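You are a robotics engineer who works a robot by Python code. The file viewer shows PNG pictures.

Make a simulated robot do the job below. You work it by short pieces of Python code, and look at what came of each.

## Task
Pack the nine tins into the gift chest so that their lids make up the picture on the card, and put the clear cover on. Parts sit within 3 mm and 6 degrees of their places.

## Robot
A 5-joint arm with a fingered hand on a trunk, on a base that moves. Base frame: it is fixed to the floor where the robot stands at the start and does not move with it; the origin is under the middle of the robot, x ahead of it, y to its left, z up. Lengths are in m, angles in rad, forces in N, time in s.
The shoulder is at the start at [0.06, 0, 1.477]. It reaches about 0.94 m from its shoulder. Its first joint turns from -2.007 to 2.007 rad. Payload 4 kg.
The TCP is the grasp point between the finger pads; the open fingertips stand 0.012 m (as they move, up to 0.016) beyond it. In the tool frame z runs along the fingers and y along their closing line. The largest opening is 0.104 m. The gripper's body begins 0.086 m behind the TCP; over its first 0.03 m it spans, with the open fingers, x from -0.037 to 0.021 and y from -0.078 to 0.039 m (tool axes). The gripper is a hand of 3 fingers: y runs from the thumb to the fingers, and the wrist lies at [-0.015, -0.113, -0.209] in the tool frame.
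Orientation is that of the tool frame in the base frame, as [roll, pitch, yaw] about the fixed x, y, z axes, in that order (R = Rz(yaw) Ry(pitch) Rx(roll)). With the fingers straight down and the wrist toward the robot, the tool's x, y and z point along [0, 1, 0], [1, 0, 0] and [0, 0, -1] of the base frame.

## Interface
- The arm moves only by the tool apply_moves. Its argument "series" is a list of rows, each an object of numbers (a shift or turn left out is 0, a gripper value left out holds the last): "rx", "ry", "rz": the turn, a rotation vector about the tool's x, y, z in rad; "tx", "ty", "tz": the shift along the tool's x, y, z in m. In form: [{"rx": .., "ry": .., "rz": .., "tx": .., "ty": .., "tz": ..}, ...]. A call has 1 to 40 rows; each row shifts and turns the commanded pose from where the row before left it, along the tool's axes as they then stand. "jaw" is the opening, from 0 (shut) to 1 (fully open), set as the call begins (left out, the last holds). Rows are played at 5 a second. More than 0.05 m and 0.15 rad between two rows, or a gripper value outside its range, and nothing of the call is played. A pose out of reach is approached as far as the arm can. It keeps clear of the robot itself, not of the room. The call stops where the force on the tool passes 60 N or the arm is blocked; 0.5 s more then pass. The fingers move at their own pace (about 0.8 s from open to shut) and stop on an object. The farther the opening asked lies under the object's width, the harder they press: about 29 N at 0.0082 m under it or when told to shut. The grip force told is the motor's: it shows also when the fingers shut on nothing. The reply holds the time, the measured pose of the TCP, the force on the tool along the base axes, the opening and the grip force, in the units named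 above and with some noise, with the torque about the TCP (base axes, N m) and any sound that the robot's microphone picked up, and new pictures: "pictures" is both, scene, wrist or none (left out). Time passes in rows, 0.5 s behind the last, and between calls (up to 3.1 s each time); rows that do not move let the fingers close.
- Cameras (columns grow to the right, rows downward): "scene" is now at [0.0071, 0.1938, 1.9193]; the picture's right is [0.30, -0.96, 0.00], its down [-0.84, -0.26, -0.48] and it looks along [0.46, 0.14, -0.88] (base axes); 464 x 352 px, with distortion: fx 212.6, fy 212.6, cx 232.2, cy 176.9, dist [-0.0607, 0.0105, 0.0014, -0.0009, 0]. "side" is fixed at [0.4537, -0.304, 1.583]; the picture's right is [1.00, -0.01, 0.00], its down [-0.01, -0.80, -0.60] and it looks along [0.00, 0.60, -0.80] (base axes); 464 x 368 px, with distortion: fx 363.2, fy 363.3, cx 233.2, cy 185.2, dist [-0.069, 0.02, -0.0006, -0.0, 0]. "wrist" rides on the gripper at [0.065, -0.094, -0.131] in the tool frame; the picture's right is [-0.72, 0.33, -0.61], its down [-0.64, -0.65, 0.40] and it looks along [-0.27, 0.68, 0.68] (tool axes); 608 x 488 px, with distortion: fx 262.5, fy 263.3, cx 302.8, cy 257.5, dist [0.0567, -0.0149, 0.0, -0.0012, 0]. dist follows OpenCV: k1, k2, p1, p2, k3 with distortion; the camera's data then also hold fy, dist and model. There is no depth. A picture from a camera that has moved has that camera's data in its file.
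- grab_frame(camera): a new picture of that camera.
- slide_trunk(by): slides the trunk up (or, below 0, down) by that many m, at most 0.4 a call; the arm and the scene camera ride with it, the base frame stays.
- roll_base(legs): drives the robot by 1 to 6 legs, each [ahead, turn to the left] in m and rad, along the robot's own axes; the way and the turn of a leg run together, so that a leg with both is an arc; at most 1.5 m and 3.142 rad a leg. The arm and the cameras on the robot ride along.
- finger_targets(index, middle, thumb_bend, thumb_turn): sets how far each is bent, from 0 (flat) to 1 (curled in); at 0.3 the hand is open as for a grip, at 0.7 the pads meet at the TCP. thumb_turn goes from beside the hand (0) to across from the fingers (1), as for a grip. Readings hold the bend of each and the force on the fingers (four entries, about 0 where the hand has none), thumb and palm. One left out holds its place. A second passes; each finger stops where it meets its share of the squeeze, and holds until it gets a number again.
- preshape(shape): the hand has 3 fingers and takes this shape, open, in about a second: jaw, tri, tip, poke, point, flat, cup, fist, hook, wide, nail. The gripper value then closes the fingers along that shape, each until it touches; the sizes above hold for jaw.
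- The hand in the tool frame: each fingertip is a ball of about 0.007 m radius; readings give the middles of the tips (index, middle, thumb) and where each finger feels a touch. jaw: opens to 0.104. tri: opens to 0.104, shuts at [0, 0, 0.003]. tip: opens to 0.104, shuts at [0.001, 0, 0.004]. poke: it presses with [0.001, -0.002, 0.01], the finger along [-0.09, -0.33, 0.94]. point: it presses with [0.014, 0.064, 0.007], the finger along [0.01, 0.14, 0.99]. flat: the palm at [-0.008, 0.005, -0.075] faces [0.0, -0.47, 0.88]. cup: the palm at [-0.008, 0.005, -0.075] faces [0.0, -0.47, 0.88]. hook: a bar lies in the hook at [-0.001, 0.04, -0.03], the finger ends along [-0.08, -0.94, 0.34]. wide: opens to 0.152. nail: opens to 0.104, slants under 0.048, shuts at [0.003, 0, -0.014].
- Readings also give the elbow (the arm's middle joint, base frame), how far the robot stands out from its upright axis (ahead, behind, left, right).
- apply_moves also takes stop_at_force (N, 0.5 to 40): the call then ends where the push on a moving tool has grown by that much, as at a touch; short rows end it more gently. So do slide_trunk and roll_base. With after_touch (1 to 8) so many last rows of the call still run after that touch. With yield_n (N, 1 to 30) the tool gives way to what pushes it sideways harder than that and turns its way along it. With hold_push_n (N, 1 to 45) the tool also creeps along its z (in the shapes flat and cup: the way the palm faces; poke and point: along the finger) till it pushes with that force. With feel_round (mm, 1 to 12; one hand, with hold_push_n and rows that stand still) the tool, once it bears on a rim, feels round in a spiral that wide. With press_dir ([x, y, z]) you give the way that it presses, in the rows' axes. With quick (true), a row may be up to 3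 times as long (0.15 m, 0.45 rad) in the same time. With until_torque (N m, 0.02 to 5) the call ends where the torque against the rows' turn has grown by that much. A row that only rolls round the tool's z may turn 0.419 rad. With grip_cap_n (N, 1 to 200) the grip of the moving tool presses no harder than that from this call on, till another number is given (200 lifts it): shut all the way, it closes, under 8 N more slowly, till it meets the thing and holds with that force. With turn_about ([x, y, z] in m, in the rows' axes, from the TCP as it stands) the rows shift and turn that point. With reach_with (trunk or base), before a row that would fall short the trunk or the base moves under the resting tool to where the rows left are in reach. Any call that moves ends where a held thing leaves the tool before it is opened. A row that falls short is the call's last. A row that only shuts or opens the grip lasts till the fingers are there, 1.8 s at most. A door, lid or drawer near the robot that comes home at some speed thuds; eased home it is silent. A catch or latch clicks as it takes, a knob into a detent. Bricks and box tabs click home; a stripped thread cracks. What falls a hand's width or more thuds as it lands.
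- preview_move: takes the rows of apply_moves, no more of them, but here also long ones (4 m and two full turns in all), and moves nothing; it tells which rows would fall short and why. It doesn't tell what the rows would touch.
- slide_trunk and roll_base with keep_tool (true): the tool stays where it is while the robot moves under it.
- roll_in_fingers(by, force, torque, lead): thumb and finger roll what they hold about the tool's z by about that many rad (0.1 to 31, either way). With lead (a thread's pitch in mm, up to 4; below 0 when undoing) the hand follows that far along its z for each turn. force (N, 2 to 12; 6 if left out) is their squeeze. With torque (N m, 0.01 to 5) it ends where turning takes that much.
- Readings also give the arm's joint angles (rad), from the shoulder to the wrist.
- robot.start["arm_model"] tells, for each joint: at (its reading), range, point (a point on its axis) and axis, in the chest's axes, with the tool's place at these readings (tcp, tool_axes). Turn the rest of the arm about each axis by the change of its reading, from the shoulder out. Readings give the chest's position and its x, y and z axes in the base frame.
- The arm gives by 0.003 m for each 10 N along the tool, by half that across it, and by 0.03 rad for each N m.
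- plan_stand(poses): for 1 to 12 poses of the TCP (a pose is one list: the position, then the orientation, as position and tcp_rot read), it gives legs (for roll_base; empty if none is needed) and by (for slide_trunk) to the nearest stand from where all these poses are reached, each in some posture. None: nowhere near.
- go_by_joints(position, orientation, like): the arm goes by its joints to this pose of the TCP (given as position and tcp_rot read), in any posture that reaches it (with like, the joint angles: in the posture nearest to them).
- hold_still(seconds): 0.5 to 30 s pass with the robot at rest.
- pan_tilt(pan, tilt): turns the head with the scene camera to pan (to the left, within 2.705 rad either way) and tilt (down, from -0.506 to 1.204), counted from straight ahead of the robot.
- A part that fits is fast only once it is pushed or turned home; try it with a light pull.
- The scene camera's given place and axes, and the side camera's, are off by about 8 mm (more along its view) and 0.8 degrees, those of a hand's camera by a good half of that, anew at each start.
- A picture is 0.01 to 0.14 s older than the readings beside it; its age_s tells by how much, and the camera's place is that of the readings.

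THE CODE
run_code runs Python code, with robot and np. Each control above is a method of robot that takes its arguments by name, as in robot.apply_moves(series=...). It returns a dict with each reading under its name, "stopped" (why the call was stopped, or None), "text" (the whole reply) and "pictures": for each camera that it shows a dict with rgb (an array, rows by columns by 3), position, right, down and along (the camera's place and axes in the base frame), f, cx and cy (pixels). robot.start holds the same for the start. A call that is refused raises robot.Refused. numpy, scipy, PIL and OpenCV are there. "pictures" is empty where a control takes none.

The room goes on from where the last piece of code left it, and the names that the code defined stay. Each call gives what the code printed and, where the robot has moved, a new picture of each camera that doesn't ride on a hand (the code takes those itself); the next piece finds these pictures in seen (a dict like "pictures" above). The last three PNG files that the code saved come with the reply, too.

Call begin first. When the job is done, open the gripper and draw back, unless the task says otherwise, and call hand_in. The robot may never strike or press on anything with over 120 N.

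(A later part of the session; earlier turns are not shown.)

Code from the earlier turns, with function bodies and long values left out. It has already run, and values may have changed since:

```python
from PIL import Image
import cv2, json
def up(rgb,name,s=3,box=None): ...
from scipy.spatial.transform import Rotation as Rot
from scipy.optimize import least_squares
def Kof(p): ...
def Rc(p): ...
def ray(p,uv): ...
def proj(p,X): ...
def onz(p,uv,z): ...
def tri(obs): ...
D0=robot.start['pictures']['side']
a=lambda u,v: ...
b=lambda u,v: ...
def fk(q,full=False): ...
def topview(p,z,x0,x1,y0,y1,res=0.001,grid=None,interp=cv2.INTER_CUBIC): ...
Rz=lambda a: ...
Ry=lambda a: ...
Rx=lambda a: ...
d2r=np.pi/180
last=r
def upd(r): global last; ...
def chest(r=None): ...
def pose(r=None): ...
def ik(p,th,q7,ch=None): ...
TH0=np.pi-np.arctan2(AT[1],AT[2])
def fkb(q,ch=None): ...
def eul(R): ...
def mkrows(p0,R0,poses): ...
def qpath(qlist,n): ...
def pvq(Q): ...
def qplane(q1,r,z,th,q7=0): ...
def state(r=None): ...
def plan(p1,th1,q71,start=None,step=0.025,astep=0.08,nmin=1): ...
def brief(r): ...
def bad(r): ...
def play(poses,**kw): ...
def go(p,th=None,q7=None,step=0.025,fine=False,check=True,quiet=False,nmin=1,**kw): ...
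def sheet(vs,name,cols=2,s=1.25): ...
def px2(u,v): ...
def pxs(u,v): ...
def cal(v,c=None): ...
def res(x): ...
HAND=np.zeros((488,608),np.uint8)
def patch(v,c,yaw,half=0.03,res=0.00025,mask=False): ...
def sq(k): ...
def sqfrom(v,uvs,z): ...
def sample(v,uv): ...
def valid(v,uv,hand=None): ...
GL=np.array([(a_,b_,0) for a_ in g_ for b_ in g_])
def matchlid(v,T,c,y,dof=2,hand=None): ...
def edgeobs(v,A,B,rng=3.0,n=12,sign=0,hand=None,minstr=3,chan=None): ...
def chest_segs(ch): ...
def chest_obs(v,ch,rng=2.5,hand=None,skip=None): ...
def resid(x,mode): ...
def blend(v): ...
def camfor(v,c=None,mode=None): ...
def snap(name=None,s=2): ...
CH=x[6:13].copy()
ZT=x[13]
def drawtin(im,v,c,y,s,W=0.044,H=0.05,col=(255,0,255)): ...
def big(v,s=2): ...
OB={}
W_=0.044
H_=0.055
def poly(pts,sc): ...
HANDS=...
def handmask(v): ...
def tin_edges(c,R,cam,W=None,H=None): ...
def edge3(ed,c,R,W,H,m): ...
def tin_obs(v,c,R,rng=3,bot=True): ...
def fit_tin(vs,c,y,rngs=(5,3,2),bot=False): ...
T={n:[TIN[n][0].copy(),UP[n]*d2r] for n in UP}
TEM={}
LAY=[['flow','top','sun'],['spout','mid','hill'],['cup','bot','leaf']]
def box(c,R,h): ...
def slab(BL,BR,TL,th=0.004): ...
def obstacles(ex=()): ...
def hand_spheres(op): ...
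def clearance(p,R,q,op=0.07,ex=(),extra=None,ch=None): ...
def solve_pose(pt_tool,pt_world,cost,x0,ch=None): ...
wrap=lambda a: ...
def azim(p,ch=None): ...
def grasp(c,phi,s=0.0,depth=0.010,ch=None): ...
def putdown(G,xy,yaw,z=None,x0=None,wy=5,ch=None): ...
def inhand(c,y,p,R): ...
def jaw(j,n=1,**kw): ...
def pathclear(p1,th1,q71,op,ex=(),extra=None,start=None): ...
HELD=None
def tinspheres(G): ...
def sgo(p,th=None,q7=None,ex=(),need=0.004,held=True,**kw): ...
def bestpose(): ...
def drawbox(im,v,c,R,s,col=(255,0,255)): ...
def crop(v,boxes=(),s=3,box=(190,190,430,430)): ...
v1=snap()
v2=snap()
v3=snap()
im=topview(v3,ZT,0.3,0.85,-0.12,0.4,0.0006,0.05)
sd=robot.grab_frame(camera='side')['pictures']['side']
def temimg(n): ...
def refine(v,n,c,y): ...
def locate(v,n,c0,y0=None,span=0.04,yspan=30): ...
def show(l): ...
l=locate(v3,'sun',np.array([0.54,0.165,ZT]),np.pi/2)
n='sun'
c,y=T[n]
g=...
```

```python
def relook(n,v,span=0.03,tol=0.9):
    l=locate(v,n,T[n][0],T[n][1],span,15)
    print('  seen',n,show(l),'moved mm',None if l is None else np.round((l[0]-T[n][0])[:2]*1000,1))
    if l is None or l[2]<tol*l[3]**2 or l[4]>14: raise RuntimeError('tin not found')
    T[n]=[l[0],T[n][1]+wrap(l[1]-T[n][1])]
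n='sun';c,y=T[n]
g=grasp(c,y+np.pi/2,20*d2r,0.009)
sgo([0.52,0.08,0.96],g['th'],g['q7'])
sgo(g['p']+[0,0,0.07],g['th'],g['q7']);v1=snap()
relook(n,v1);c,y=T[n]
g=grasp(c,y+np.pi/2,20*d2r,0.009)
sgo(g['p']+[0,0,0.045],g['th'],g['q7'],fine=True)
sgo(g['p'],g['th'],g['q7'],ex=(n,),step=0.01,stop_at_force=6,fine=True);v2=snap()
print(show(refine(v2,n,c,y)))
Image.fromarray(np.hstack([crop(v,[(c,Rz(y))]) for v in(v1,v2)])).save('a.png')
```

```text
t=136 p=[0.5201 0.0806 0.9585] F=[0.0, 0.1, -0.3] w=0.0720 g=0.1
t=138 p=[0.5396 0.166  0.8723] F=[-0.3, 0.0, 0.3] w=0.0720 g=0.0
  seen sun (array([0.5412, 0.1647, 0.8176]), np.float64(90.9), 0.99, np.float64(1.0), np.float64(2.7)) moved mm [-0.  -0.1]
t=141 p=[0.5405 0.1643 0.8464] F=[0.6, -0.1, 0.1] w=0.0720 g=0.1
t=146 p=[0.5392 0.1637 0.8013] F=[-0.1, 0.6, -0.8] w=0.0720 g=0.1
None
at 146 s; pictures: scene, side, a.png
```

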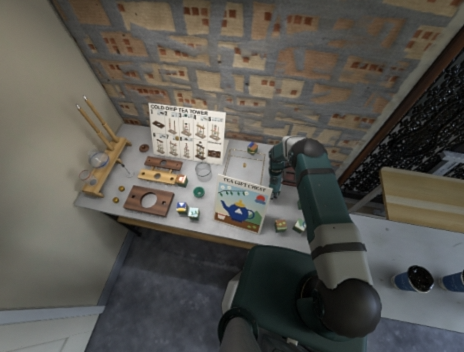

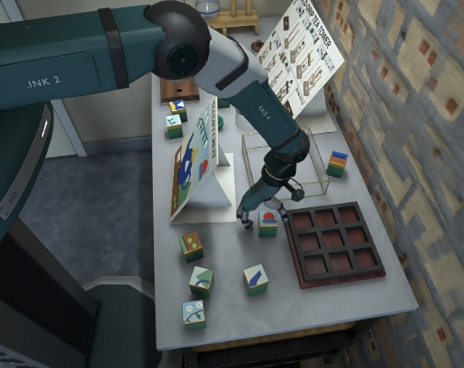

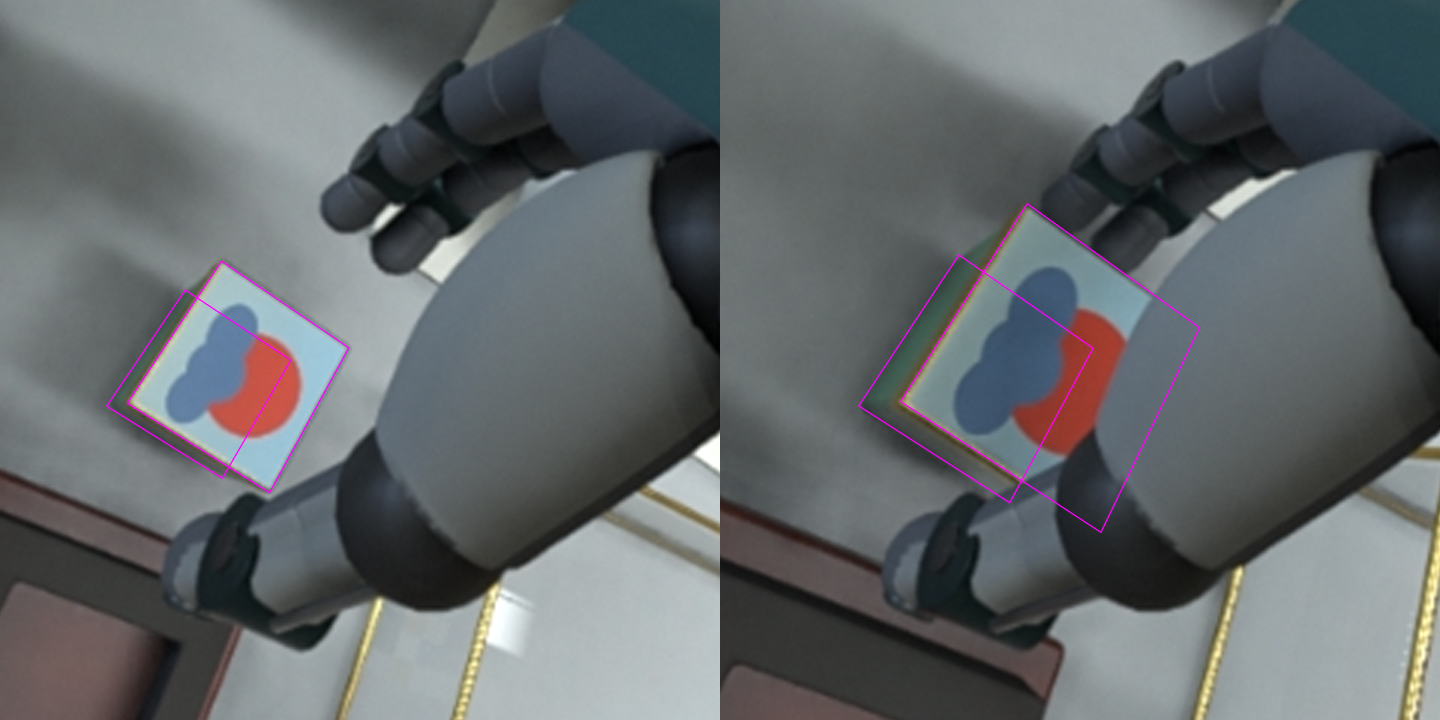

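```python
r=jaw(0.3,3,grip_cap_n=10);print(r['text'])
v3=snap();G=inhand(c,y,*v3['best'])
p,th,q7=state()
r=go(p+[0,0,0.015],step=0.005);v4=snap();print(last['text'])
pb,Rb=v4['best']
Image.fromarray(np.hstack([crop(v3,[(c,Rz(y))]),crop(v4,[(pb+Rb@G[0],Rb@G[1])])])).save('a.png')
```

```text
time_s: 147.7
position: [0.5393, 0.1637, 0.8014]
tcp_rot: [-2.791, -0.135, -1.6]
force: [0.3, 0.0, 1.0]
mean force: [0.02, 0.17, 0.09]
torque: [0.02, 0.04, 0.03]
grip_width: 0.044
gripper_force: 9.7
shape: jaw
bend: [0.54, 0.54, 0.52, 1.0]
finger forces: [5.6, 3.5, 0.0, 0.0, 9.0, 0.1]
fingertips: [[0.0059, 0.028, 0.0042], [-0.0114, 0.0286, 0.0041], [0.0, -0.0303, 0.0028]]
touch: [[0.0055, 0.0226, 0.004], [-0.0109, 0.0242, 0.0044], [-0.0006, -0.0259, 0.0003]]
joint angles: [-0.386, 1.491, 0.0, 1.108, 0.0, 0.866, -2.707]
elbow: [0.3787, 0.1306, 1.3174]
joints allow a turn about the tool's z of: [0.0, 0.0]
trunk travel left (down, up): [-0.84, 0.15]
robot x, y, heading: [-0.0039, 0.0026, -0.003]
stands out: [0.635, 0.286, 0.326, 0.326]
chest position: [-0.0003, -0.0001, 1.3277]
chest axes: [[1.0, 0.0, 0.0], [0.0, 1.0, -0.0002], [0.0, 0.0002, 1.0]]
head pan, tilt: [0.351, 1.049]
t=149 p=[0.538  0.163  0.8159] F=[-0.2, 0.2, -0.7] w=0.0439 g=9.9 | touch: [[0.0063, 0.0234, 0.0051], [-0.011, 0.0241, 0.005], [0.0003, -0.026, 0.0004]]
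time_s: 149.9
position: [0.538, 0.1631, 0.8159]
tcp_rot: [-2.791, -0.135, -1.6]
force: [-1.2, 0.2, -0.6]
mean force: [-0.29, 0.22, -0.54]
torque: [0.0, -0.01, -0.01]
grip_width: 0.0439
gripper_force: 10.4
shape: jaw
bend: [0.54, 0.54, 0.52, 1.0]
finger forces: [5.6, 3.2, 0.0, 0.1, 8.6, 0.0]
fingertips: [[0.0059, 0.0277, 0.0049], [-0.0114, 0.0286, 0.0041], [0.0, -0.0303, 0.0028]]
touch: [[0.0056, 0.0228, 0.0053], [-0.0108, 0.0239, 0.0055], [0.0001, -0.0266, 0.0]]
joint angles: [-0.386, 1.445, 0.0, 1.161, 0.0, 0.86, -2.705]
elbow: [0.3763, 0.1276, 1.3343]
trunk travel left (down, up): [-0.84, 0.15]
robot x, y, heading: [-0.0039, 0.0026, -0.003]
stands out: [0.634, 0.286, 0.326, 0.326]
chest position: [-0.0002, -0.0001, 1.3277]
chest axes: [[1.0, 0.0, -0.0001], [0.0, 1.0, -0.0002], [0.0001, 0.0002, 1.0]]
head pan, tilt: [0.351, 1.049]
at 150 s; pictures: scene, side, a.png
```

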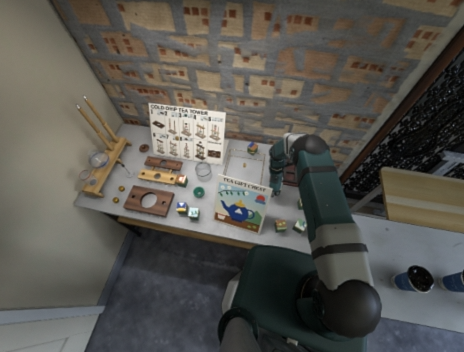

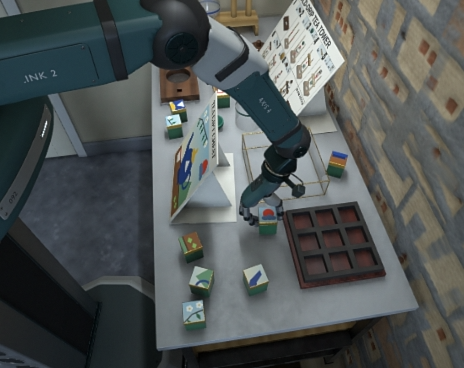

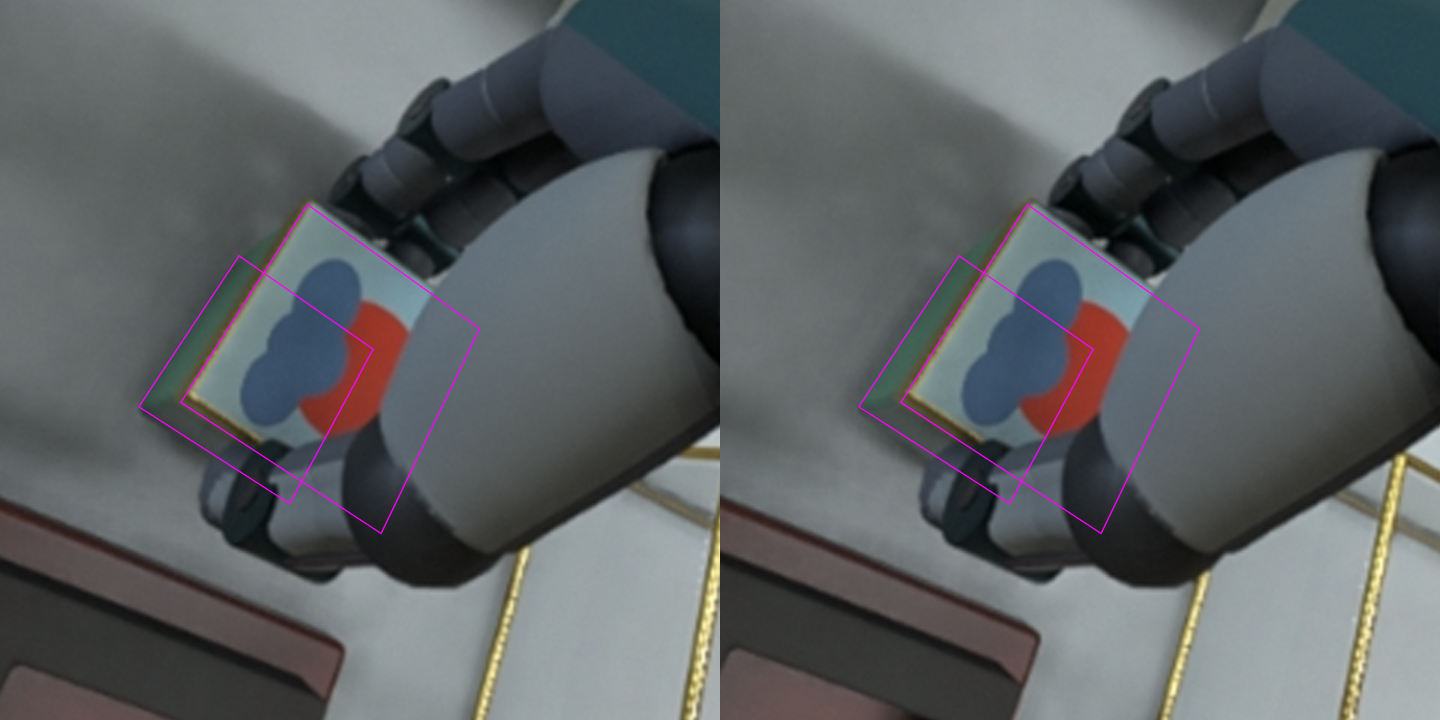

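```python
def cpoly(pts): return [((u+.5)/3-.5+190,(v+.5)/3-.5+190) for u,v in pts]
HANDC=poly(cpoly([(322,195),(350,148),(395,120),(430,70),(550,10)])+[(395,178),(608,198),(608,488),(572,488),(480,417),(428,337)]+cpoly([(500,565),(450,598),(380,580),(330,592),(215,550),(190,505),(200,465),(250,435),(285,428),(350,420),(372,400),(385,360),(420,295),(380,255)]),1)
def handmask(v):
    y=v['tips'][0][1]
    if y>0.052: return HAND
    if y<0.034: return HANDC
    return HANDS|(HAND if y>0.045 else 0)
def fit6(v,n,c,R,verbose=True,rngs=(4,2.5,2)):
    hm=handmask(v)
    for rng in rngs:
        m=valid(v,proj(v,GL@R.T+c),hm);Tm=TEM[n][m]
        ob=[]
        e=R.T@(v['position']-c);h=W_/2
        N=[np.array([1,0,0.]),np.array([0,1,0.]),np.array([-1,0,0.]),np.array([0,-1,0.])]
        vis=[(e@a_-h)/np.linalg.norm(e) for a_ in N]
        segs=[]
        hb=h-BODYIN
        for k in range(4):
            a_,t=N[k],N[(k+1)%4]
            if vis[k]>0.15:
                for u0,u1 in((-0.9,-0.3),(-0.3,0.3),(0.3,0.9)): segs.append((a_*hb+t*hb*u0+[0,0,-H_],a_*hb+t*hb*u1+[0,0,-H_]))
            if vis[k]<-0.02:
                for u0,u1 in((-0.9,-0.3),(-0.3,0.3),(0.3,0.9)): segs.append((a_*(h-0.0003)+t*h*u0,a_*(h-0.0003)+t*h*u1))
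            if vis[k]*vis[(k+1)%4]<0 and max(vis[k],vis[(k+1)%4])>0.15:
                for z0,z1 in((-0.018,-0.035),(-0.035,-0.052)): segs.append(((a_+t)*hb+[0,0,z0],(a_+t)*hb+[0,0,z1]))
        for A,B in segs:
            o=edgeobs(v,c+R@A,c+R@B,rng,hand=hm,minstr=8)
            if o: ob.append(((A+B)/2,o[0],o[1]))
        def pz(d): return c+R@(d[:3]*0.001),R@Rot.from_rotvec(d[3:]*0.02).as_matrix()
        def f(d):
            d=d-10;c_,R_=pz(d);I=sample(v,proj(v,GL[m]@R_.T+c_));out=[]
            A0=np.c_[np.ones(m.sum()),GL[m,:2]*50]
            for k in range(3):
                A=np.c_[Tm[:,k],A0];out.append((I[:,k]-A@np.linalg.lstsq(A,I[:,k],rcond=None)[0])/40)
            if ob: out.append(((proj(v,np.array([o[0] for o in ob])@R_.T+c_)-np.array([o[1] for o in ob]))*np.array([o[2] for o in ob])).sum(1))
            out.append(d*[0.1,0.1,0.3,0.1,0.1,0.1])
            return np.concatenate(out)
        s=least_squares(f,np.full(6,10.),diff_step=0.01,loss='soft_l1',f_scale=0.4)
        c,R=pz(s.x-10)
    if verbose: print('  fit6 edges',len(ob),np.round(s.fun[-6-len(ob):-6],1),'phot',np.round(40*np.sqrt(np.mean(s.fun[:3*m.sum()]**2)),1),'vis',round(m.mean(),2))
    return c,R
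BODYIN=0.0
def rep(c,R): return 'c=%s yaw=%.1f lean(x,y)=%s'%(c,np.arctan2(R[1,0],R[0,0])/d2r,np.round(R[:2,2]/d2r,1))
for v in(v1,v2,v3):
    print(rep(*fit6(v,n,c,Rz(y))))
c4,R4=fit6(v4,n,pb+Rb@G[0],Rb@G[1]);print(rep(c4,R4))
Image.fromarray(crop(v4,[(c4,R4)],4,(210,230,370,390))).save('a.png')
G=(Rb.T@(c4-pb),Rb.T@R4);HELD=(n,G)
for xy in([0.50,0.10],[0.51,0.11],[0.52,0.11]):
    xy=np.array(xy);yaw=azim(xy)-1.9*d2r+3.9*d2r
    o=putdown(G,xy,yaw,x0=[np.pi,-1.4]);print('put: th %.0f q7 %.0f tilt %.1f yawerr %.1f ok %s'%(o['th']/d2r,o['q7']/d2r,o['tilt']/d2r,o['yawerr']/d2r,o['ok']),o['tiltxy'],clearance(o['p'],o['R'],o['q'],0.085,(n,'table')),clearance(o['p'],o['R'],o['q'],0.044,(n,)))
```

```text
fit6 edges 5 [ 0.1  0.2  0.2  0.  -0. ] phot 2.6 vis 1.0
c=[0.5412 0.1648 0.8174] yaw=90.9 lean(x,y)=[ 0.5 -0.5]
  fit6 edges 0 [] phot 4.5 vis 0.39
c=[0.5415 0.1654 0.8159] yaw=90.9 lean(x,y)=[ 1.3 -3.7]
  fit6 edges 1 [0.5] phot 4.6 vis 0.64
c=[0.54   0.1646 0.8183] yaw=91.6 lean(x,y)=[-1.2  0.5]
  fit6 edges 0 [] phot 4.9 vis 0.64
c=[0.5389 0.1641 0.8331] yaw=91.5 lean(x,y)=[-1.5  2.3]
put: th 183 q7 -82 tilt 19.1 yawerr 0.0 ok True [ 0.0252 -0.3264] (0.0172, 'cardleg', 5) (0.0147, 'table', 6)
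put: th 183 q7 -82 tilt 19.1 yawerr 0.0 ok True [ 0.0244 -0.3263] (0.0196, 'cardleg', 5) (0.0147, 'table', 6)
put: th 183 q7 -82 tilt 19.1 yawerr 0.0 ok True [ 0.0237 -0.3263] (0.0296, 'cardleg', 5) (0.0147, 'table', 6)
at 150 s; pictures: a.png
```

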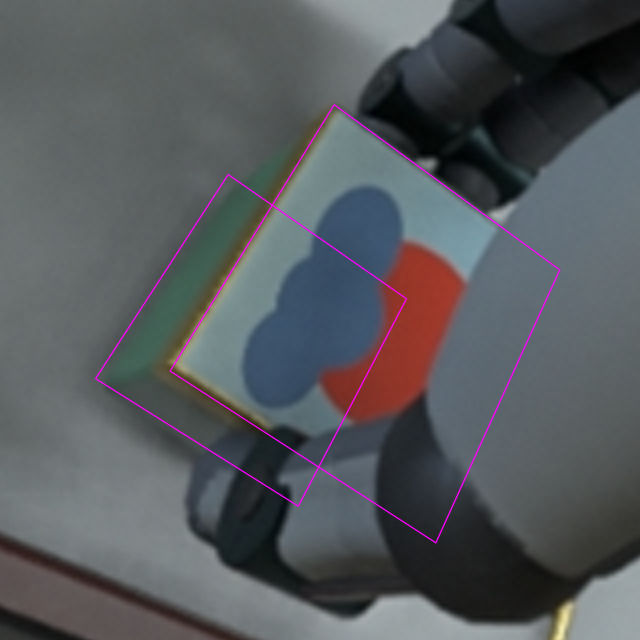

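```python
xy=np.array([0.515,0.105]);yaw=azim(xy)-1.9*d2r+3.9*d2r
o=putdown(G,xy,yaw,x0=[np.pi,-1.4])
p,th,q7=state()
sgo(p+[0,0,0.03],step=0.015)
sgo(o['p']+[0,0,0.04],o['th'],o['q7']);v5=snap()
pb,Rb=v5['best'];c5,R5=fit6(v5,n,pb+Rb@G[0],Rb@G[1]);print(rep(c5,R5),rep(pb+Rb@G[0],Rb@G[1]))
sgo(o['p']+[0,0,0.008],o['th'],o['q7'],step=0.012)
r=go(o['p']-[0,0,0.004],o['th'],o['q7'],step=0.0015,stop_at_force=2.5,check=False);print(o['p'],r['text'])
v6=snap();pb,Rb=v6['best']
Image.fromarray(np.hstack([crop(v5,[(c5,R5)]),crop(v6,[(pb+Rb@G[0],Rb@G[1])])])).save('a.png')
```

```text
t=151 p=[0.539 0.164 0.846] F=[-0.5, 0.0, -1.2] w=0.0435 g=10.0 | touch: [[0.0061, 0.0234, 0.0051], [-0.0109, 0.0241, 0.0046], [-0.0001, -0.0261, 0.0004]]
t=155 p=[0.5095 0.1174 0.8464] F=[0.1, -0.3, -0.8] w=0.0424 g=9.9 | touch: [[0.0056, 0.0226, 0.006], [-0.0115, 0.0232, 0.0058], [0.0005, -0.0248, 0.001]]
  fit6 edges 0 [] phot 5.8 vis 0.65
c=[0.5093 0.1206 0.8611] yaw=15.4 lean(x,y)=[-5.8 17.5] c=[0.5087 0.1204 0.8635] yaw=15.1 lean(x,y)=[-5.9 17.8]
t=156 p=[0.5088 0.1197 0.8128] F=[0.0, 0.3, -0.9] w=0.0425 g=9.7 | touch: [[0.0058, 0.0226, 0.0053], [-0.0108, 0.0233, 0.0049], [0.0009, -0.0252, 0.0013]]
!! t=158 p=[0.5102 0.1178 0.8058] F=[-0.2, 0.8, 1.5] w=0.0425 g=9.5 | touch: [[0.0053, 0.0216, 0.0051], [-0.0101, 0.0234, 0.0042], [0.0001, -0.0257, 0.0008]] | stopped in row 8: the force on the tool changed by as much as was asked; the commanded pose now lies on the row's line, as far along as the tool got STOP:stopped in row 8: the force on the tool changed by as much as was asked; the commanded pose now lies on the row's line, as far along as the tool got
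[0.5097 0.1183 0.806 ] time_s: 158.4
position: [0.5102, 0.1178, 0.8058]
tcp_rot: [-2.49, -0.047, -2.961]
force: [-0.2, 0.8, 1.5]
torque: [-0.02, 0.0, 0.02]
grip_width: 0.0425
gripper_force: 9.5
shape: jaw
bend: [0.55, 0.54, 0.53, 1.0]
finger forces: [5.7, 3.5, 0.0, 0.1, 9.3, 0.0]
fingertips: [[0.0059, 0.0277, 0.0049], [-0.0106, 0.0281, 0.0022], [0.0003, -0.0309, 0.0027]]
touch: [[0.0053, 0.0216, 0.0051], [-0.0101, 0.0234, 0.0042], [0.0001, -0.0257, 0.0008]]
joint angles: [-0.326, 1.363, 0.0, 1.435, 0.0, 0.389, -1.426]
elbow: [0.3785, 0.1086, 1.3652]
joints allow a turn about the tool's z of: [0.0, -0.349]
trunk travel left (down, up): [-0.841, 0.149]
robot x, y, heading: [-0.0039, 0.0026, -0.003]
stands out: [0.582, 0.286, 0.326, 0.326]
chest position: [-0.0003, -0.0001, 1.3277]
chest axes: [[1.0, 0.0, 0.0], [0.0, 1.0, -0.0001], [0.0, 0.0001, 1.0]]
head pan, tilt: [0.351, 1.049]
stopped in row 8: the force on the tool changed by as much as was asked; the commanded pose now lies on the row's line, as far along as the tool got
at 159 s; pictures: scene, side, a.png
```

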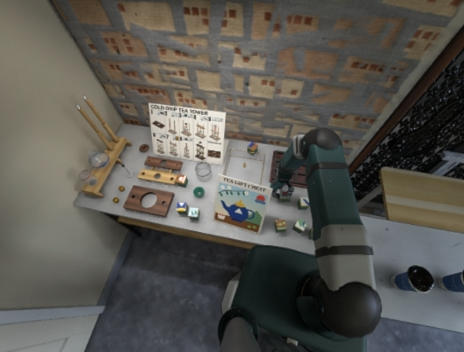

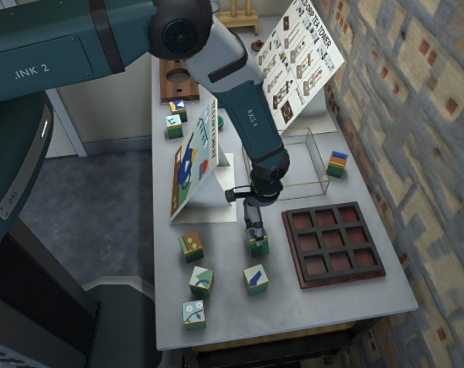

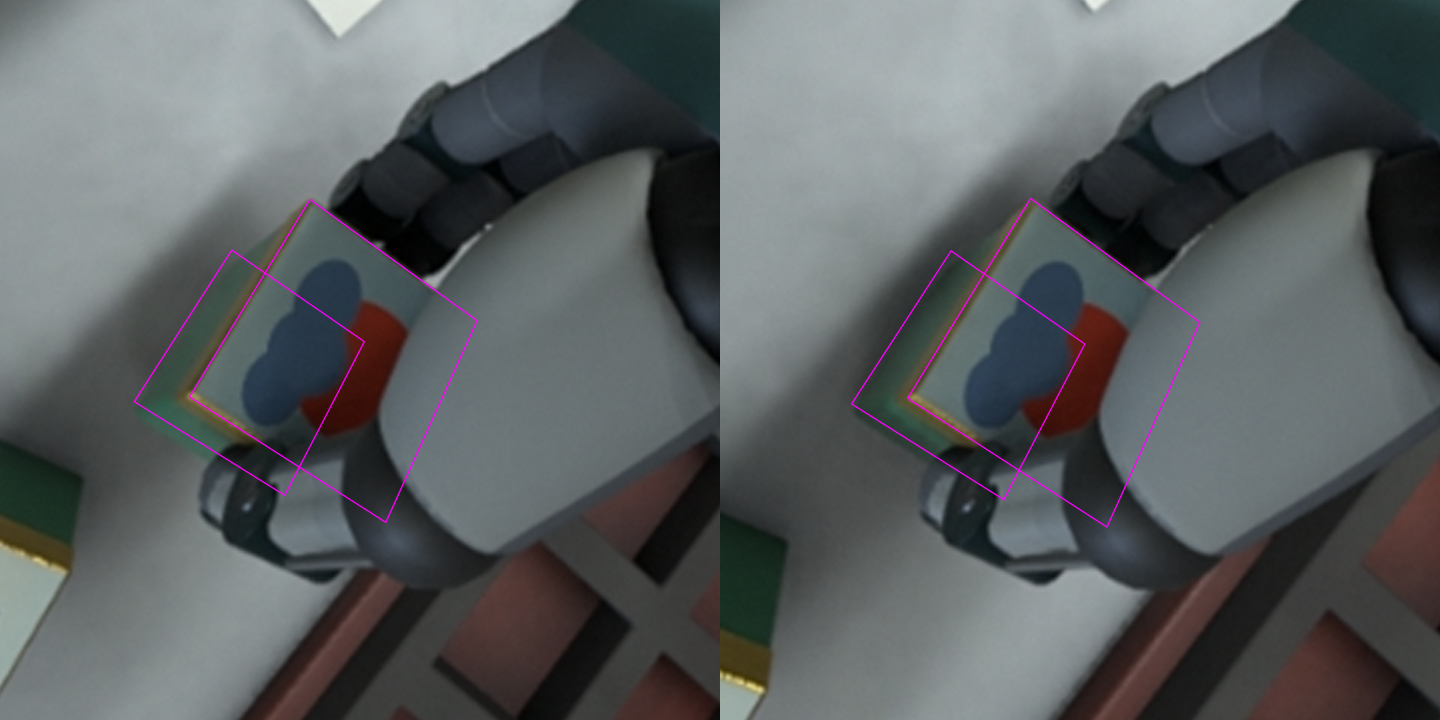

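```python
vs=[]
for tb in(0.47,0.40,0.33):
    r=upd(robot.finger_targets(thumb_bend=tb));print(brief(r),r['bend'],r['finger forces'],r['fingertips']);vs.append(snap())
r=upd(robot.finger_targets(index=0.47,middle=0.47));print(brief(r),r['bend'],r['fingertips']);vs.append(snap())
HELD=None
Image.fromarray(np.vstack([np.hstack([crop(v,s=2) for v in vs[:2]]),np.hstack([crop(v,s=2) for v in vs[2:]])])).save('a.png')
```

```text
t=160 p=[0.5102 0.1178 0.8057] F=[-0.6, 0.0, 0.5] w=0.0515 g=0.6 [0.54, 0.55, 0.47, 1.0] [0.1, 0.0, 0.0, 0.1, 0.2, 0.0] [[0.0059, 0.0277, 0.0049], [-0.011, 0.0267, 0.0029], [-0.0012, -0.0393, 0.0025]]
t=162 p=[0.5102 0.1178 0.8056] F=[0.1, -0.9, -0.7] w=0.0593 g=0.1 [0.54, 0.55, 0.42, 1.0] [0.0, 0.0, 0.0, 0.0, 0.1, 0.1] [[0.0059, 0.0277, 0.0049], [-0.011, 0.0267, 0.0029], [-0.0021, -0.0465, 0.0031]]
t=163 p=[0.5102 0.1178 0.8056] F=[-0.2, 0.1, 0.0] w=0.0676 g=0.1 [0.54, 0.55, 0.32, 1.0] [0.0, 0.1, 0.0, 0.0, 0.1, 0.0] [[0.0059, 0.0277, 0.0049], [-0.011, 0.0267, 0.0029], [-0.0043, -0.0548, 0.0027]]
t=165 p=[0.5102 0.1178 0.8056] F=[-0.3, 0.4, 0.2] w=0.0782 g=0.0 [0.47, 0.47, 0.33, 1.0] [[0.0067, 0.0369, 0.0042], [-0.0108, 0.037, 0.0037], [-0.0039, -0.0545, 0.0023]]
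at 165 s; pictures: scene, side, a.png
```

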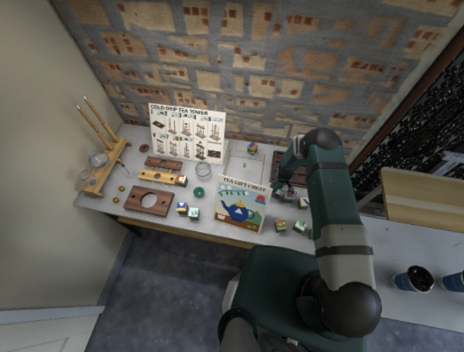

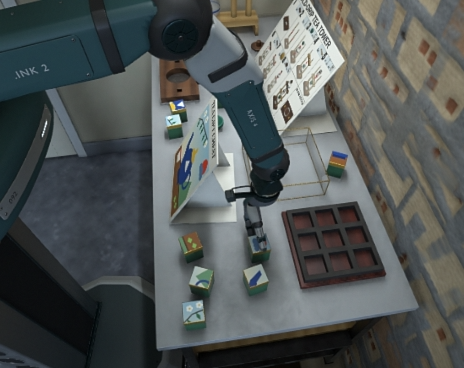

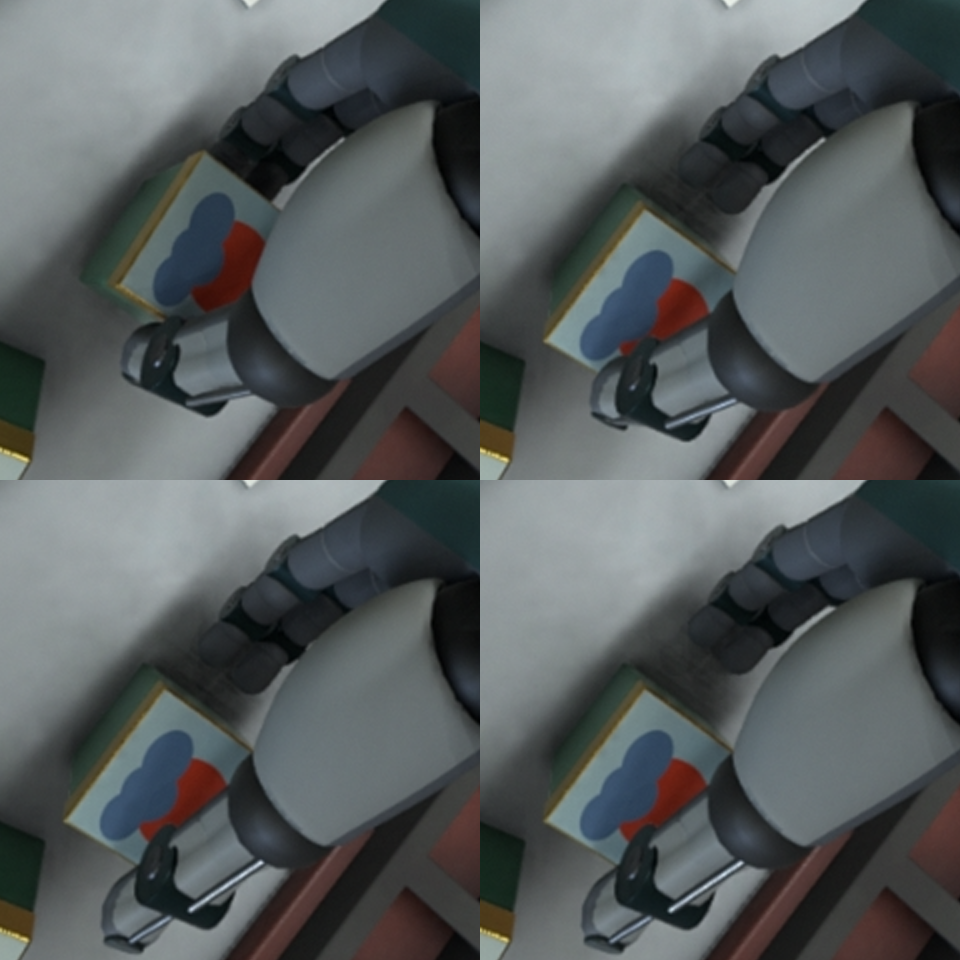

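```python
p,th,q7=state()
T[n]=[np.r_[xy,ZT],yaw]
go(p+[0,0,0.06],step=0.015);jaw(0.7)
sgo([0.52,0.06,0.90],TH0+0.25,0);v1=snap();relook(n,v1)
def cell(i,j):
    return np.array([CH[0],CH[1],0])[:2]+(Rz(CH[3])@np.array([(1-i)*CH[5],(1-j)*CH[5],0]))[:2]
CELL={LAY[i][j]:(i,j) for i in range(3) for j in range(3)}
ZSEAT=0.775
def finalplan(n,s=0.0,depth=0.008,verbose=True):
    c,y=T[n];best=None
    g=grasp(c,y,s,depth);G=inhand(c,y,g['p'],g['R'])
    o=putdown(G,cell(*CELL[n]),CH[3],ZSEAT,[g['th'],g['q7']],wy=1.0)
    if verbose: print(n,'grip t %.1f'%(g['t']/d2r),g['ok'],clearance(g['p'],g['R'],g['q'],0.07,(n,)),'| seat tilt %.1f yawerr %.1f'%(o['tilt']/d2r,o['yawerr']/d2r),o['ok'],o['q'],clearance(o['p'],o['R'],o['q'],0.05,(n,)))
    return g,o
g,o=finalplan(n)
Image.fromarray(crop(v1,[(T[n][0],Rz(T[n][1]))],2,(100,100,430,430))).save('a.png')
```

```text
t=166 p=[0.5085 0.1178 0.8653] F=[0.0, 0.5, -0.6] w=0.0783 g=0.0
t=172 p=[0.5225 0.0609 0.9006] F=[0.8, 0.1, -0.1] w=0.0756 g=0.0
  seen sun (array([0.517 , 0.0964, 0.8176]), np.float64(13.3), 0.99, np.float64(1.0), np.float64(3.1)) moved mm [ 2.  -8.6]
sun grip t -2.1 True (0.0059, 'card', 21) | seat tilt 0.4 yawerr -0.3 True [-0.0858  1.6132  0.      0.8025  0.      0.0791 -0.0727] (0.0215, 'chest', 0)
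at 173 s; pictures: scene, side, a.png
```

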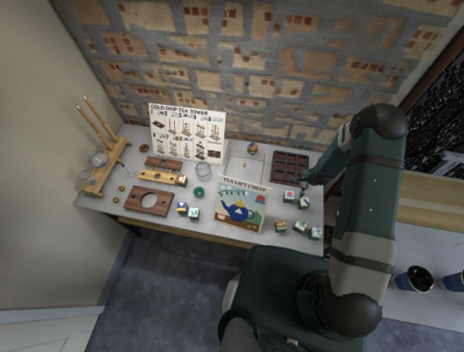

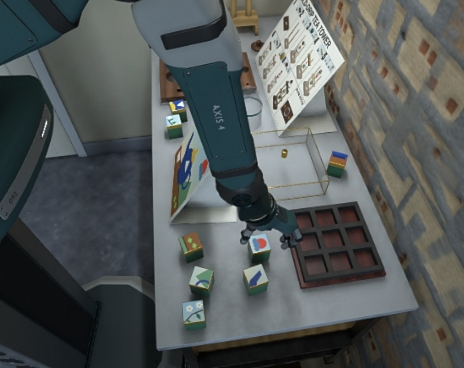

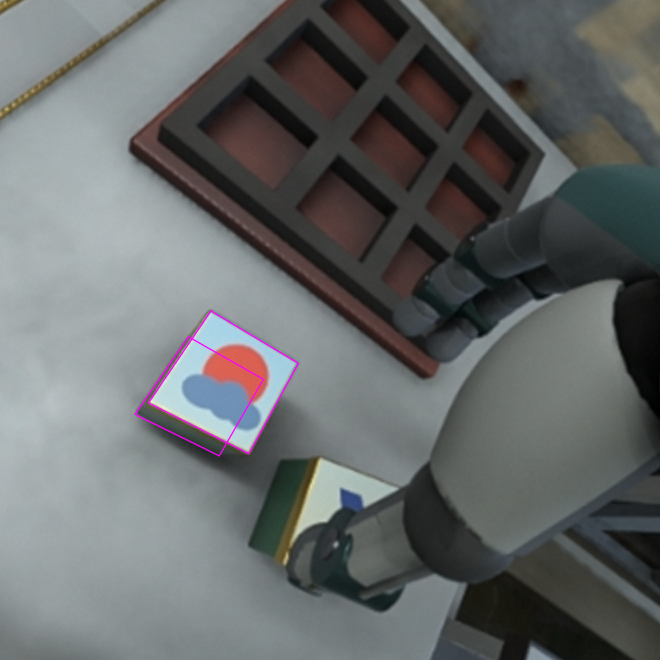

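```python
cc=lambda sx,sy:np.r_[CH[:2],CH[2]]+Rz(CH[3])@np.array([sx*CH[4],sy*CH[4],0])
P3=[[0.5036,0.0852,ZT],T['spout'][0],T['leaf'][0],T['hill'][0],T['flow'][0],T['bot'][0],T['mid'][0],T['top'][0],OB['knob'],OB['cardTR'],OB['cardTL'],[0.5105,0.2449,0.7642],[0.7066,0.2739,0.7641],[0.709,0.2772,0.823],[0.5102,0.2465,0.824],cc(1,1),cc(-1,1),cc(-1,-1),cc(1,-1),[0.463,0.1865,0.7639],[0.8823,-0.0398,0.762]]
P2=[b(*u) for u in[(498,748),(503,863),(245,733),(287,872),(255,1006),(833,392),(190,182),(173,240),(618,363),(350,420),(345,128),(497,573),(780,538),(797,483),(500,518),(907,566),(627,601),(703,886),(1015,833),(426,647),(1153,988)]]
s=least_squares(lambda c_:np.r_[(proj(cal(D0,c_),P3)-np.array(P2)).ravel(),c_[:3]/0.01*0.5],np.zeros(6),loss='soft_l1',f_scale=0.5,x_scale=0.01)
CALS=s.x;print(CALS,np.round(s.fun[:-3].reshape(-1,2),1).T)
def side(): return cal(dict(robot.grab_frame(camera='side')['pictures']['side']),CALS)
sgo([0.52,0.05,0.92],np.pi+0.05,-1.4);v=snap();sd=side()
im=big(sd,6);pb,Rb=v['best']
for x_,y_,z_,r_ in hand_spheres(last['grip_width']):
    X=pb+Rb@[x_,y_,z_];uv=(proj(sd,X)[0]+.5)*6-.5;cv2.circle(im,tuple(int(a_) for a_ in uv),int(r_*363*6/((X-sd['position'])@sd['along'])),(0,255,0),1)
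u0=proj(sd,pb)[0].astype(int)
Image.fromarray(im[(u0[1]-110)*6:(u0[1]+40)*6,(u0[0]-80)*6:(u0[0]+70)*6]).save('a.png')
```

```text
[ 0.0066 -0.0091 -0.0018 -0.0143 -0.009  -0.0042] [[-0.4  0.2 -0.8  0.4 -0.2  1.1 -0.2  0.3  0.7  0.3  0.2 -0.2 -0.6  0.2 -0.1 -0.  -0.6 -0.6  0.3  0.1  0.1]
 [ 0.7  0.  -0.3 -0.1  0.3  0.3 -0.1  0.3  0.9  0.1 -1.1  0.  -0.1 -0.1  0.5 -0.4  0.1 -0.9 -0.   0.2 -0.7]]
t=177 p=[0.5179 0.0488 0.9192] F=[0.0, -0.1, 0.3] w=0.0756 g=0.0
at 178 s; pictures: scene, side, a.png
```

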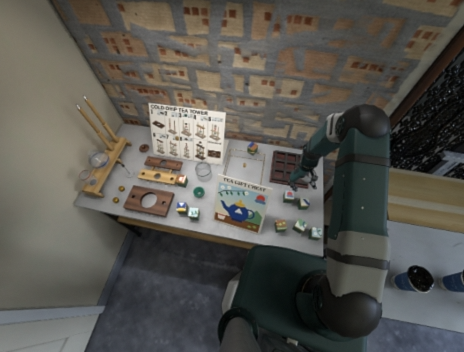

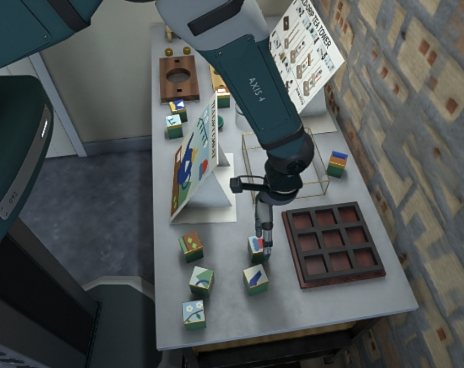

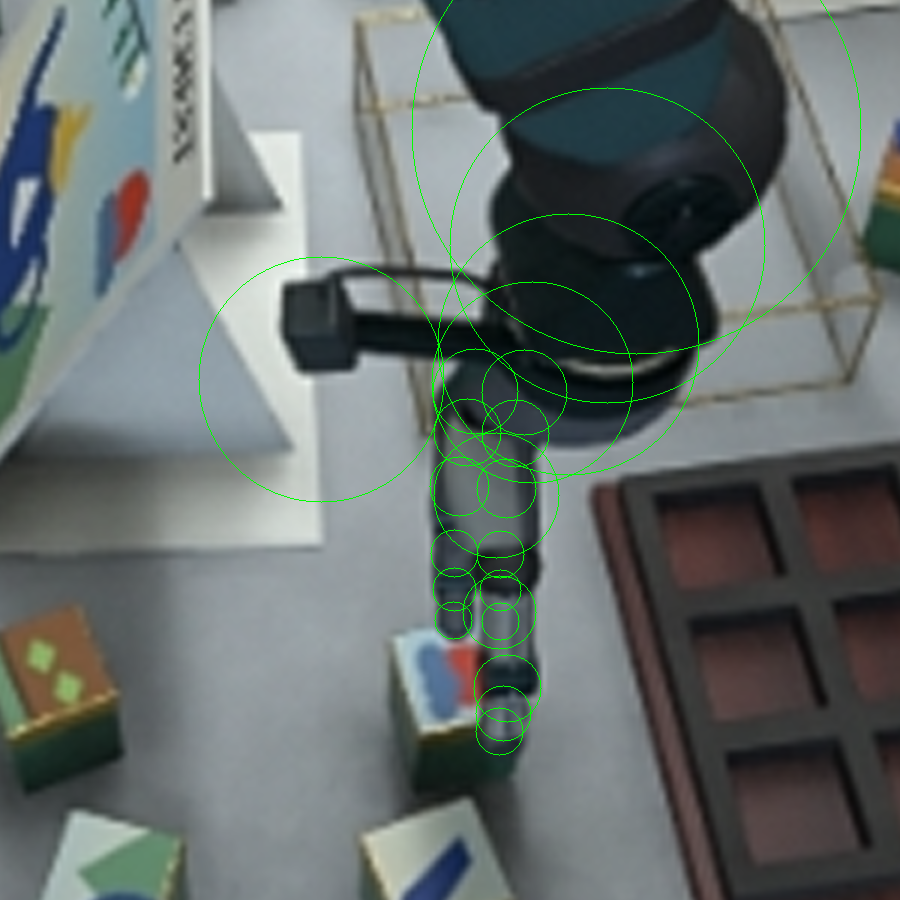

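```python
def fit6(v,n,c,R,verbose=True,rngs=(4,2.5,2),prior=0.25):
    hm=handmask(v);cI,RI=c,R
    for rng in rngs:
        m=valid(v,proj(v,GL@R.T+c),hm);Tm=TEM[n][m]
        ob=[]
        e=R.T@(v['position']-c);h=W_/2
        N=[np.array([1,0,0.]),np.array([0,1,0.]),np.array([-1,0,0.]),np.array([0,-1,0.])]
        vis=[(e@a_-h)/np.linalg.norm(e) for a_ in N]
        segs=[];hb=h-BODYIN
        for k in range(4):
            a_,t=N[k],N[(k+1)%4]
            if vis[k]>0.15:
                for u0,u1 in((-0.9,-0.3),(-0.3,0.3),(0.3,0.9)): segs.append((a_*hb+t*hb*u0+[0,0,-H_],a_*hb+t*hb*u1+[0,0,-H_]))
            if vis[k]*vis[(k+1)%4]<0 and max(vis[k],vis[(k+1)%4])>0.15:
                for z0,z1 in((-0.018,-0.035),(-0.035,-0.052)): segs.append(((a_+t)*hb+[0,0,z0],(a_+t)*hb+[0,0,z1]))
        for A,B in segs:
            uv=proj(v,[c+R@A,c+R@B,c+R@[0,0,-H_/2]]);t=uv[1]-uv[0];sg=np.sign(np.array([-t[1],t[0]])@(uv[2]-uv[0]))
            o=edgeobs(v,c+R@A,c+R@B,rng,hand=hm,minstr=2.5,sign=sg,chan=[-0.7,1,-0.3])
            if o: ob.append(((A+B)/2,o[0],o[1]))
        def pz(d): return c+R@(d[:3]*0.001),R@Rot.from_rotvec(d[3:]*0.02).as_matrix()
        def f(d):
            d=d-10;c_,R_=pz(d);I=sample(v,proj(v,GL[m]@R_.T+c_));out=[]
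            A0=np.c_[np.ones(m.sum()),GL[m,:2]*50]
            for k in range(3):
                A=np.c_[Tm[:,k],A0];out.append((I[:,k]-A@np.linalg.lstsq(A,I[:,k],rcond=None)[0])/80)
            if ob: out.append(((proj(v,np.array([o[0] for o in ob])@R_.T+c_)-np.array([o[1] for o in ob]))*np.array([o[2] for o in ob])).sum(1))
            out.append(np.r_[RI.T@(c_-cI)*1000*[0.1,0.1,1.0],Rot.from_matrix(RI.T@R_).as_rotvec()*50*[prior,prior,0.1]])
            return np.concatenate(out)
        s=least_squares(f,np.full(6,10.),diff_step=0.01,loss='soft_l1',f_scale=0.4)
        c,R=pz(s.x-10)
    if verbose: print('  fit6 edges',np.round(s.fun[-6-len(ob):-6],1),'phot',np.round(80*np.sqrt(np.mean(s.fun[:3*m.sum()]**2)),1),'vis',round(m.mean(),2))
    return c,R
def pick(n,phi_k,s,depth,op=0.68,force=10,over=0.065,via=None):
    """phi_k: quarter turns from the picture's up to the finger side"""
    global HELD
    if abs(last['grip_width']-op*0.104)>0.004 or abs(last['fingertips'][0][1]+last['fingertips'][2][1])>0.005: jaw(op)
    c,y=T[n];g=grasp(c,y+phi_k*np.pi/2,s,depth);assert g['ok']
    for w_ in(via or []): sgo(w_,g['th'],g['q7'],quiet=True)
    sgo(g['p']+[0,0,over],g['th'],g['q7'],quiet=True);v1=snap();relook(n,v1)
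    c,y=T[n];g=grasp(c,y+phi_k*np.pi/2,s,depth)
    hz=depth+0.058*abs(np.tan(s))+0.016
    sgo(g['p']+[0,0,hz],g['th'],g['q7'],quiet=True)
    sgo(g['p'],g['th'],g['q7'],ex=(n,),step=0.008,stop_at_force=5,fine=True,quiet=True)
    r=jaw(0.3,3,grip_cap_n=force);print('  closed',r['grip_width'],r['finger forces'],r['force'])
    if not 0.039<r['grip_width']<0.049: raise RuntimeError('bad grip')
    v3=snap();l=refine(v3,n,c,y);print('  on table',show(l),'shift',np.round((l[0]-c)[:2]*1000,1))
    G0=inhand(l[0],l[1],*v3['best'])
    HELD=(n,G0)
    go(state()[0]+[0,0,0.02],step=0.007,quiet=True);v4=snap();pb,Rb=v4['best']
    print('  before',rep(pb+Rb@G0[0],Rb@G0[1]))
    c4,R4=fit6(v4,n,pb+Rb@G0[0],Rb@G0[1]);print('  lifted',rep(c4,R4),'w',last['grip_width'])
    G1=(Rb.T@(c4-pb),Rb.T@R4)
    IM[:]=[crop(v1,[(c,Rz(y))]),crop(v4,[(c4,R4)])]
    return G0,G1
IM=[]
G0,G1=pick('sun',0,6*d2r,0.007,via=[[0.54,0.06,0.90]])
Image.fromarray(np.hstack(IM)).save('a.png')
```

```text
seen sun (array([0.5165, 0.0962, 0.8176]), np.float64(13.3), 0.99, np.float64(1.0), np.float64(6.9)) moved mm [-0.4 -0.2]
Traceback (most recent call last):
  File "code36", line 57, in <module>
    G0,G1=pick('sun',0,6*d2r,0.007,via=[[0.54,0.06,0.90]])
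          ~~~~^^^^^^^^^^^^^^^^^^^^^^^^^^^^^^^^^^^^^^^^^^^^
  File "code36", line 43, in pick
    sgo(g['p']+[0,0,hz],g['th'],g['q7'],quiet=True)
    ~~~^^^^^^^^^^^^^^^^^^^^^^^^^^^^^^^^^^^^^^^^^^^^
  File "code26", line 19, in sgo
    if c[0]<need: raise RuntimeError('clearance %s'%(c,))
                  ^^^^^^^^^^^^^^^^^^^^^^^^^^^^^^^^^^^^^^^
RuntimeError: clearance (0.0025, 'card', 21, np.float64(0.25))
at 184 s; pictures: scene, side
```

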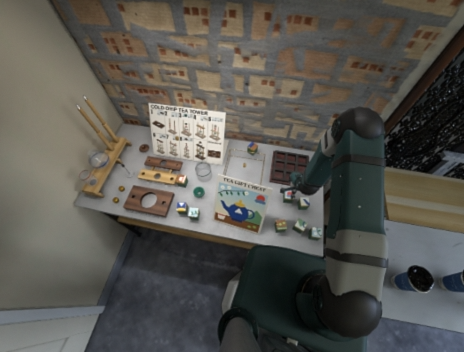

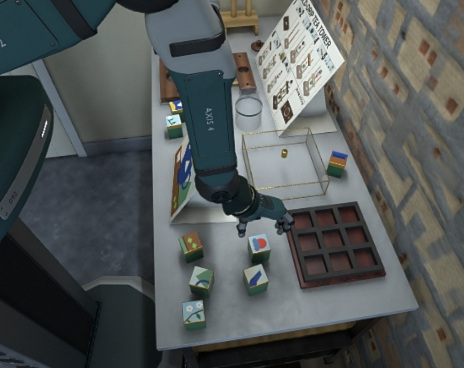

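```python
def hand_spheres(op):
    y=op/2+0.007;S=[]
    for x_ in(0.006,-0.011): S+=[(x_,y,0.004,0.007),(x_,y+0.005,-0.006,0.008),(x_,y+0.011,-0.018,0.009),(x_,y/2+0.03,-0.045,0.011),(x_,0.04,-0.07,0.012),(x_,0.025,-0.09,0.015)]
    S+=[(0,-y,0.003,0.008),(0,-y-0.005,-0.006,0.009),(0,-y-0.009,-0.017,0.011),(0.003,-y/2-0.025,-0.04,0.012),(0.005,-0.035,-0.075,0.02),(-0.008,-0.01,-0.105,0.033),(-0.012,-0.05,-0.13,0.04),(-0.015,-0.085,-0.17,0.042),(-0.015,-0.113,-0.209,0.052),(0.067,-0.099,-0.139,0.024)]
    return np.array(S)
for s_ in(6,10,13):
    g=grasp(*T['sun'],s_*d2r,0.007);print(s_,[clearance(g['p']+[0,0,z],g['R'],ik(g['p']+[0,0,z],g['th'],g['q7'])[0],0.07,('sun','table','chest','spout')) for z in(0,0.02,0.04,0.06)])
g=grasp(*T['sun'],11*d2r,0.007)
go(state()[0]+[0.02,-0.01,0],g['th'],g['q7'],quiet=True)
G0,G1=pick('sun',0,11*d2r,0.007)
Image.fromarray(np.hstack(IM)).save('a.png')
```

```text
6 [(0.0139, 'card', 21), (0.0125, 'card', 21), (0.0125, 'card', 21), (0.0156, 'card', 21)]
10 [(0.0152, 'card', 21), (0.0119, 'card', 21), (0.0111, 'card', 21), (0.0159, 'card', 21)]
13 [(0.0173, 'card', 21), (0.0126, 'card', 21), (0.0109, 'card', 21), (0.018, 'card', 21)]
  seen sun (array([0.5167, 0.0959, 0.8176]), np.float64(13.4), 0.99, np.float64(1.0), np.float64(6.8)) moved mm [ 0.2 -0.3]
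  closed 0.0412 [6.0, 3.7, 0.0, 0.0, 9.6, 0.0] [-0.6, 0.3, -0.8]
  on table (array([0.5153, 0.0953, 0.8176]), np.float64(13.0), np.float64(0.6476403061224489), np.float64(8.993423570395214)) shift [-1.5 -0.7]
  before c=[0.5152 0.0952 0.837 ] yaw=13.0 lean(x,y)=[0. 0.]
  fit6 edges [ 0.7  0.8 -0.  -0.3 -0.3 -0.  -0.2] phot 6.1 vis 0.64
  lifted c=[0.514  0.0958 0.8389] yaw=12.3 lean(x,y)=[ 1.4 -0.4] w 0.0412
at 194 s; pictures: scene, side, a.png
```

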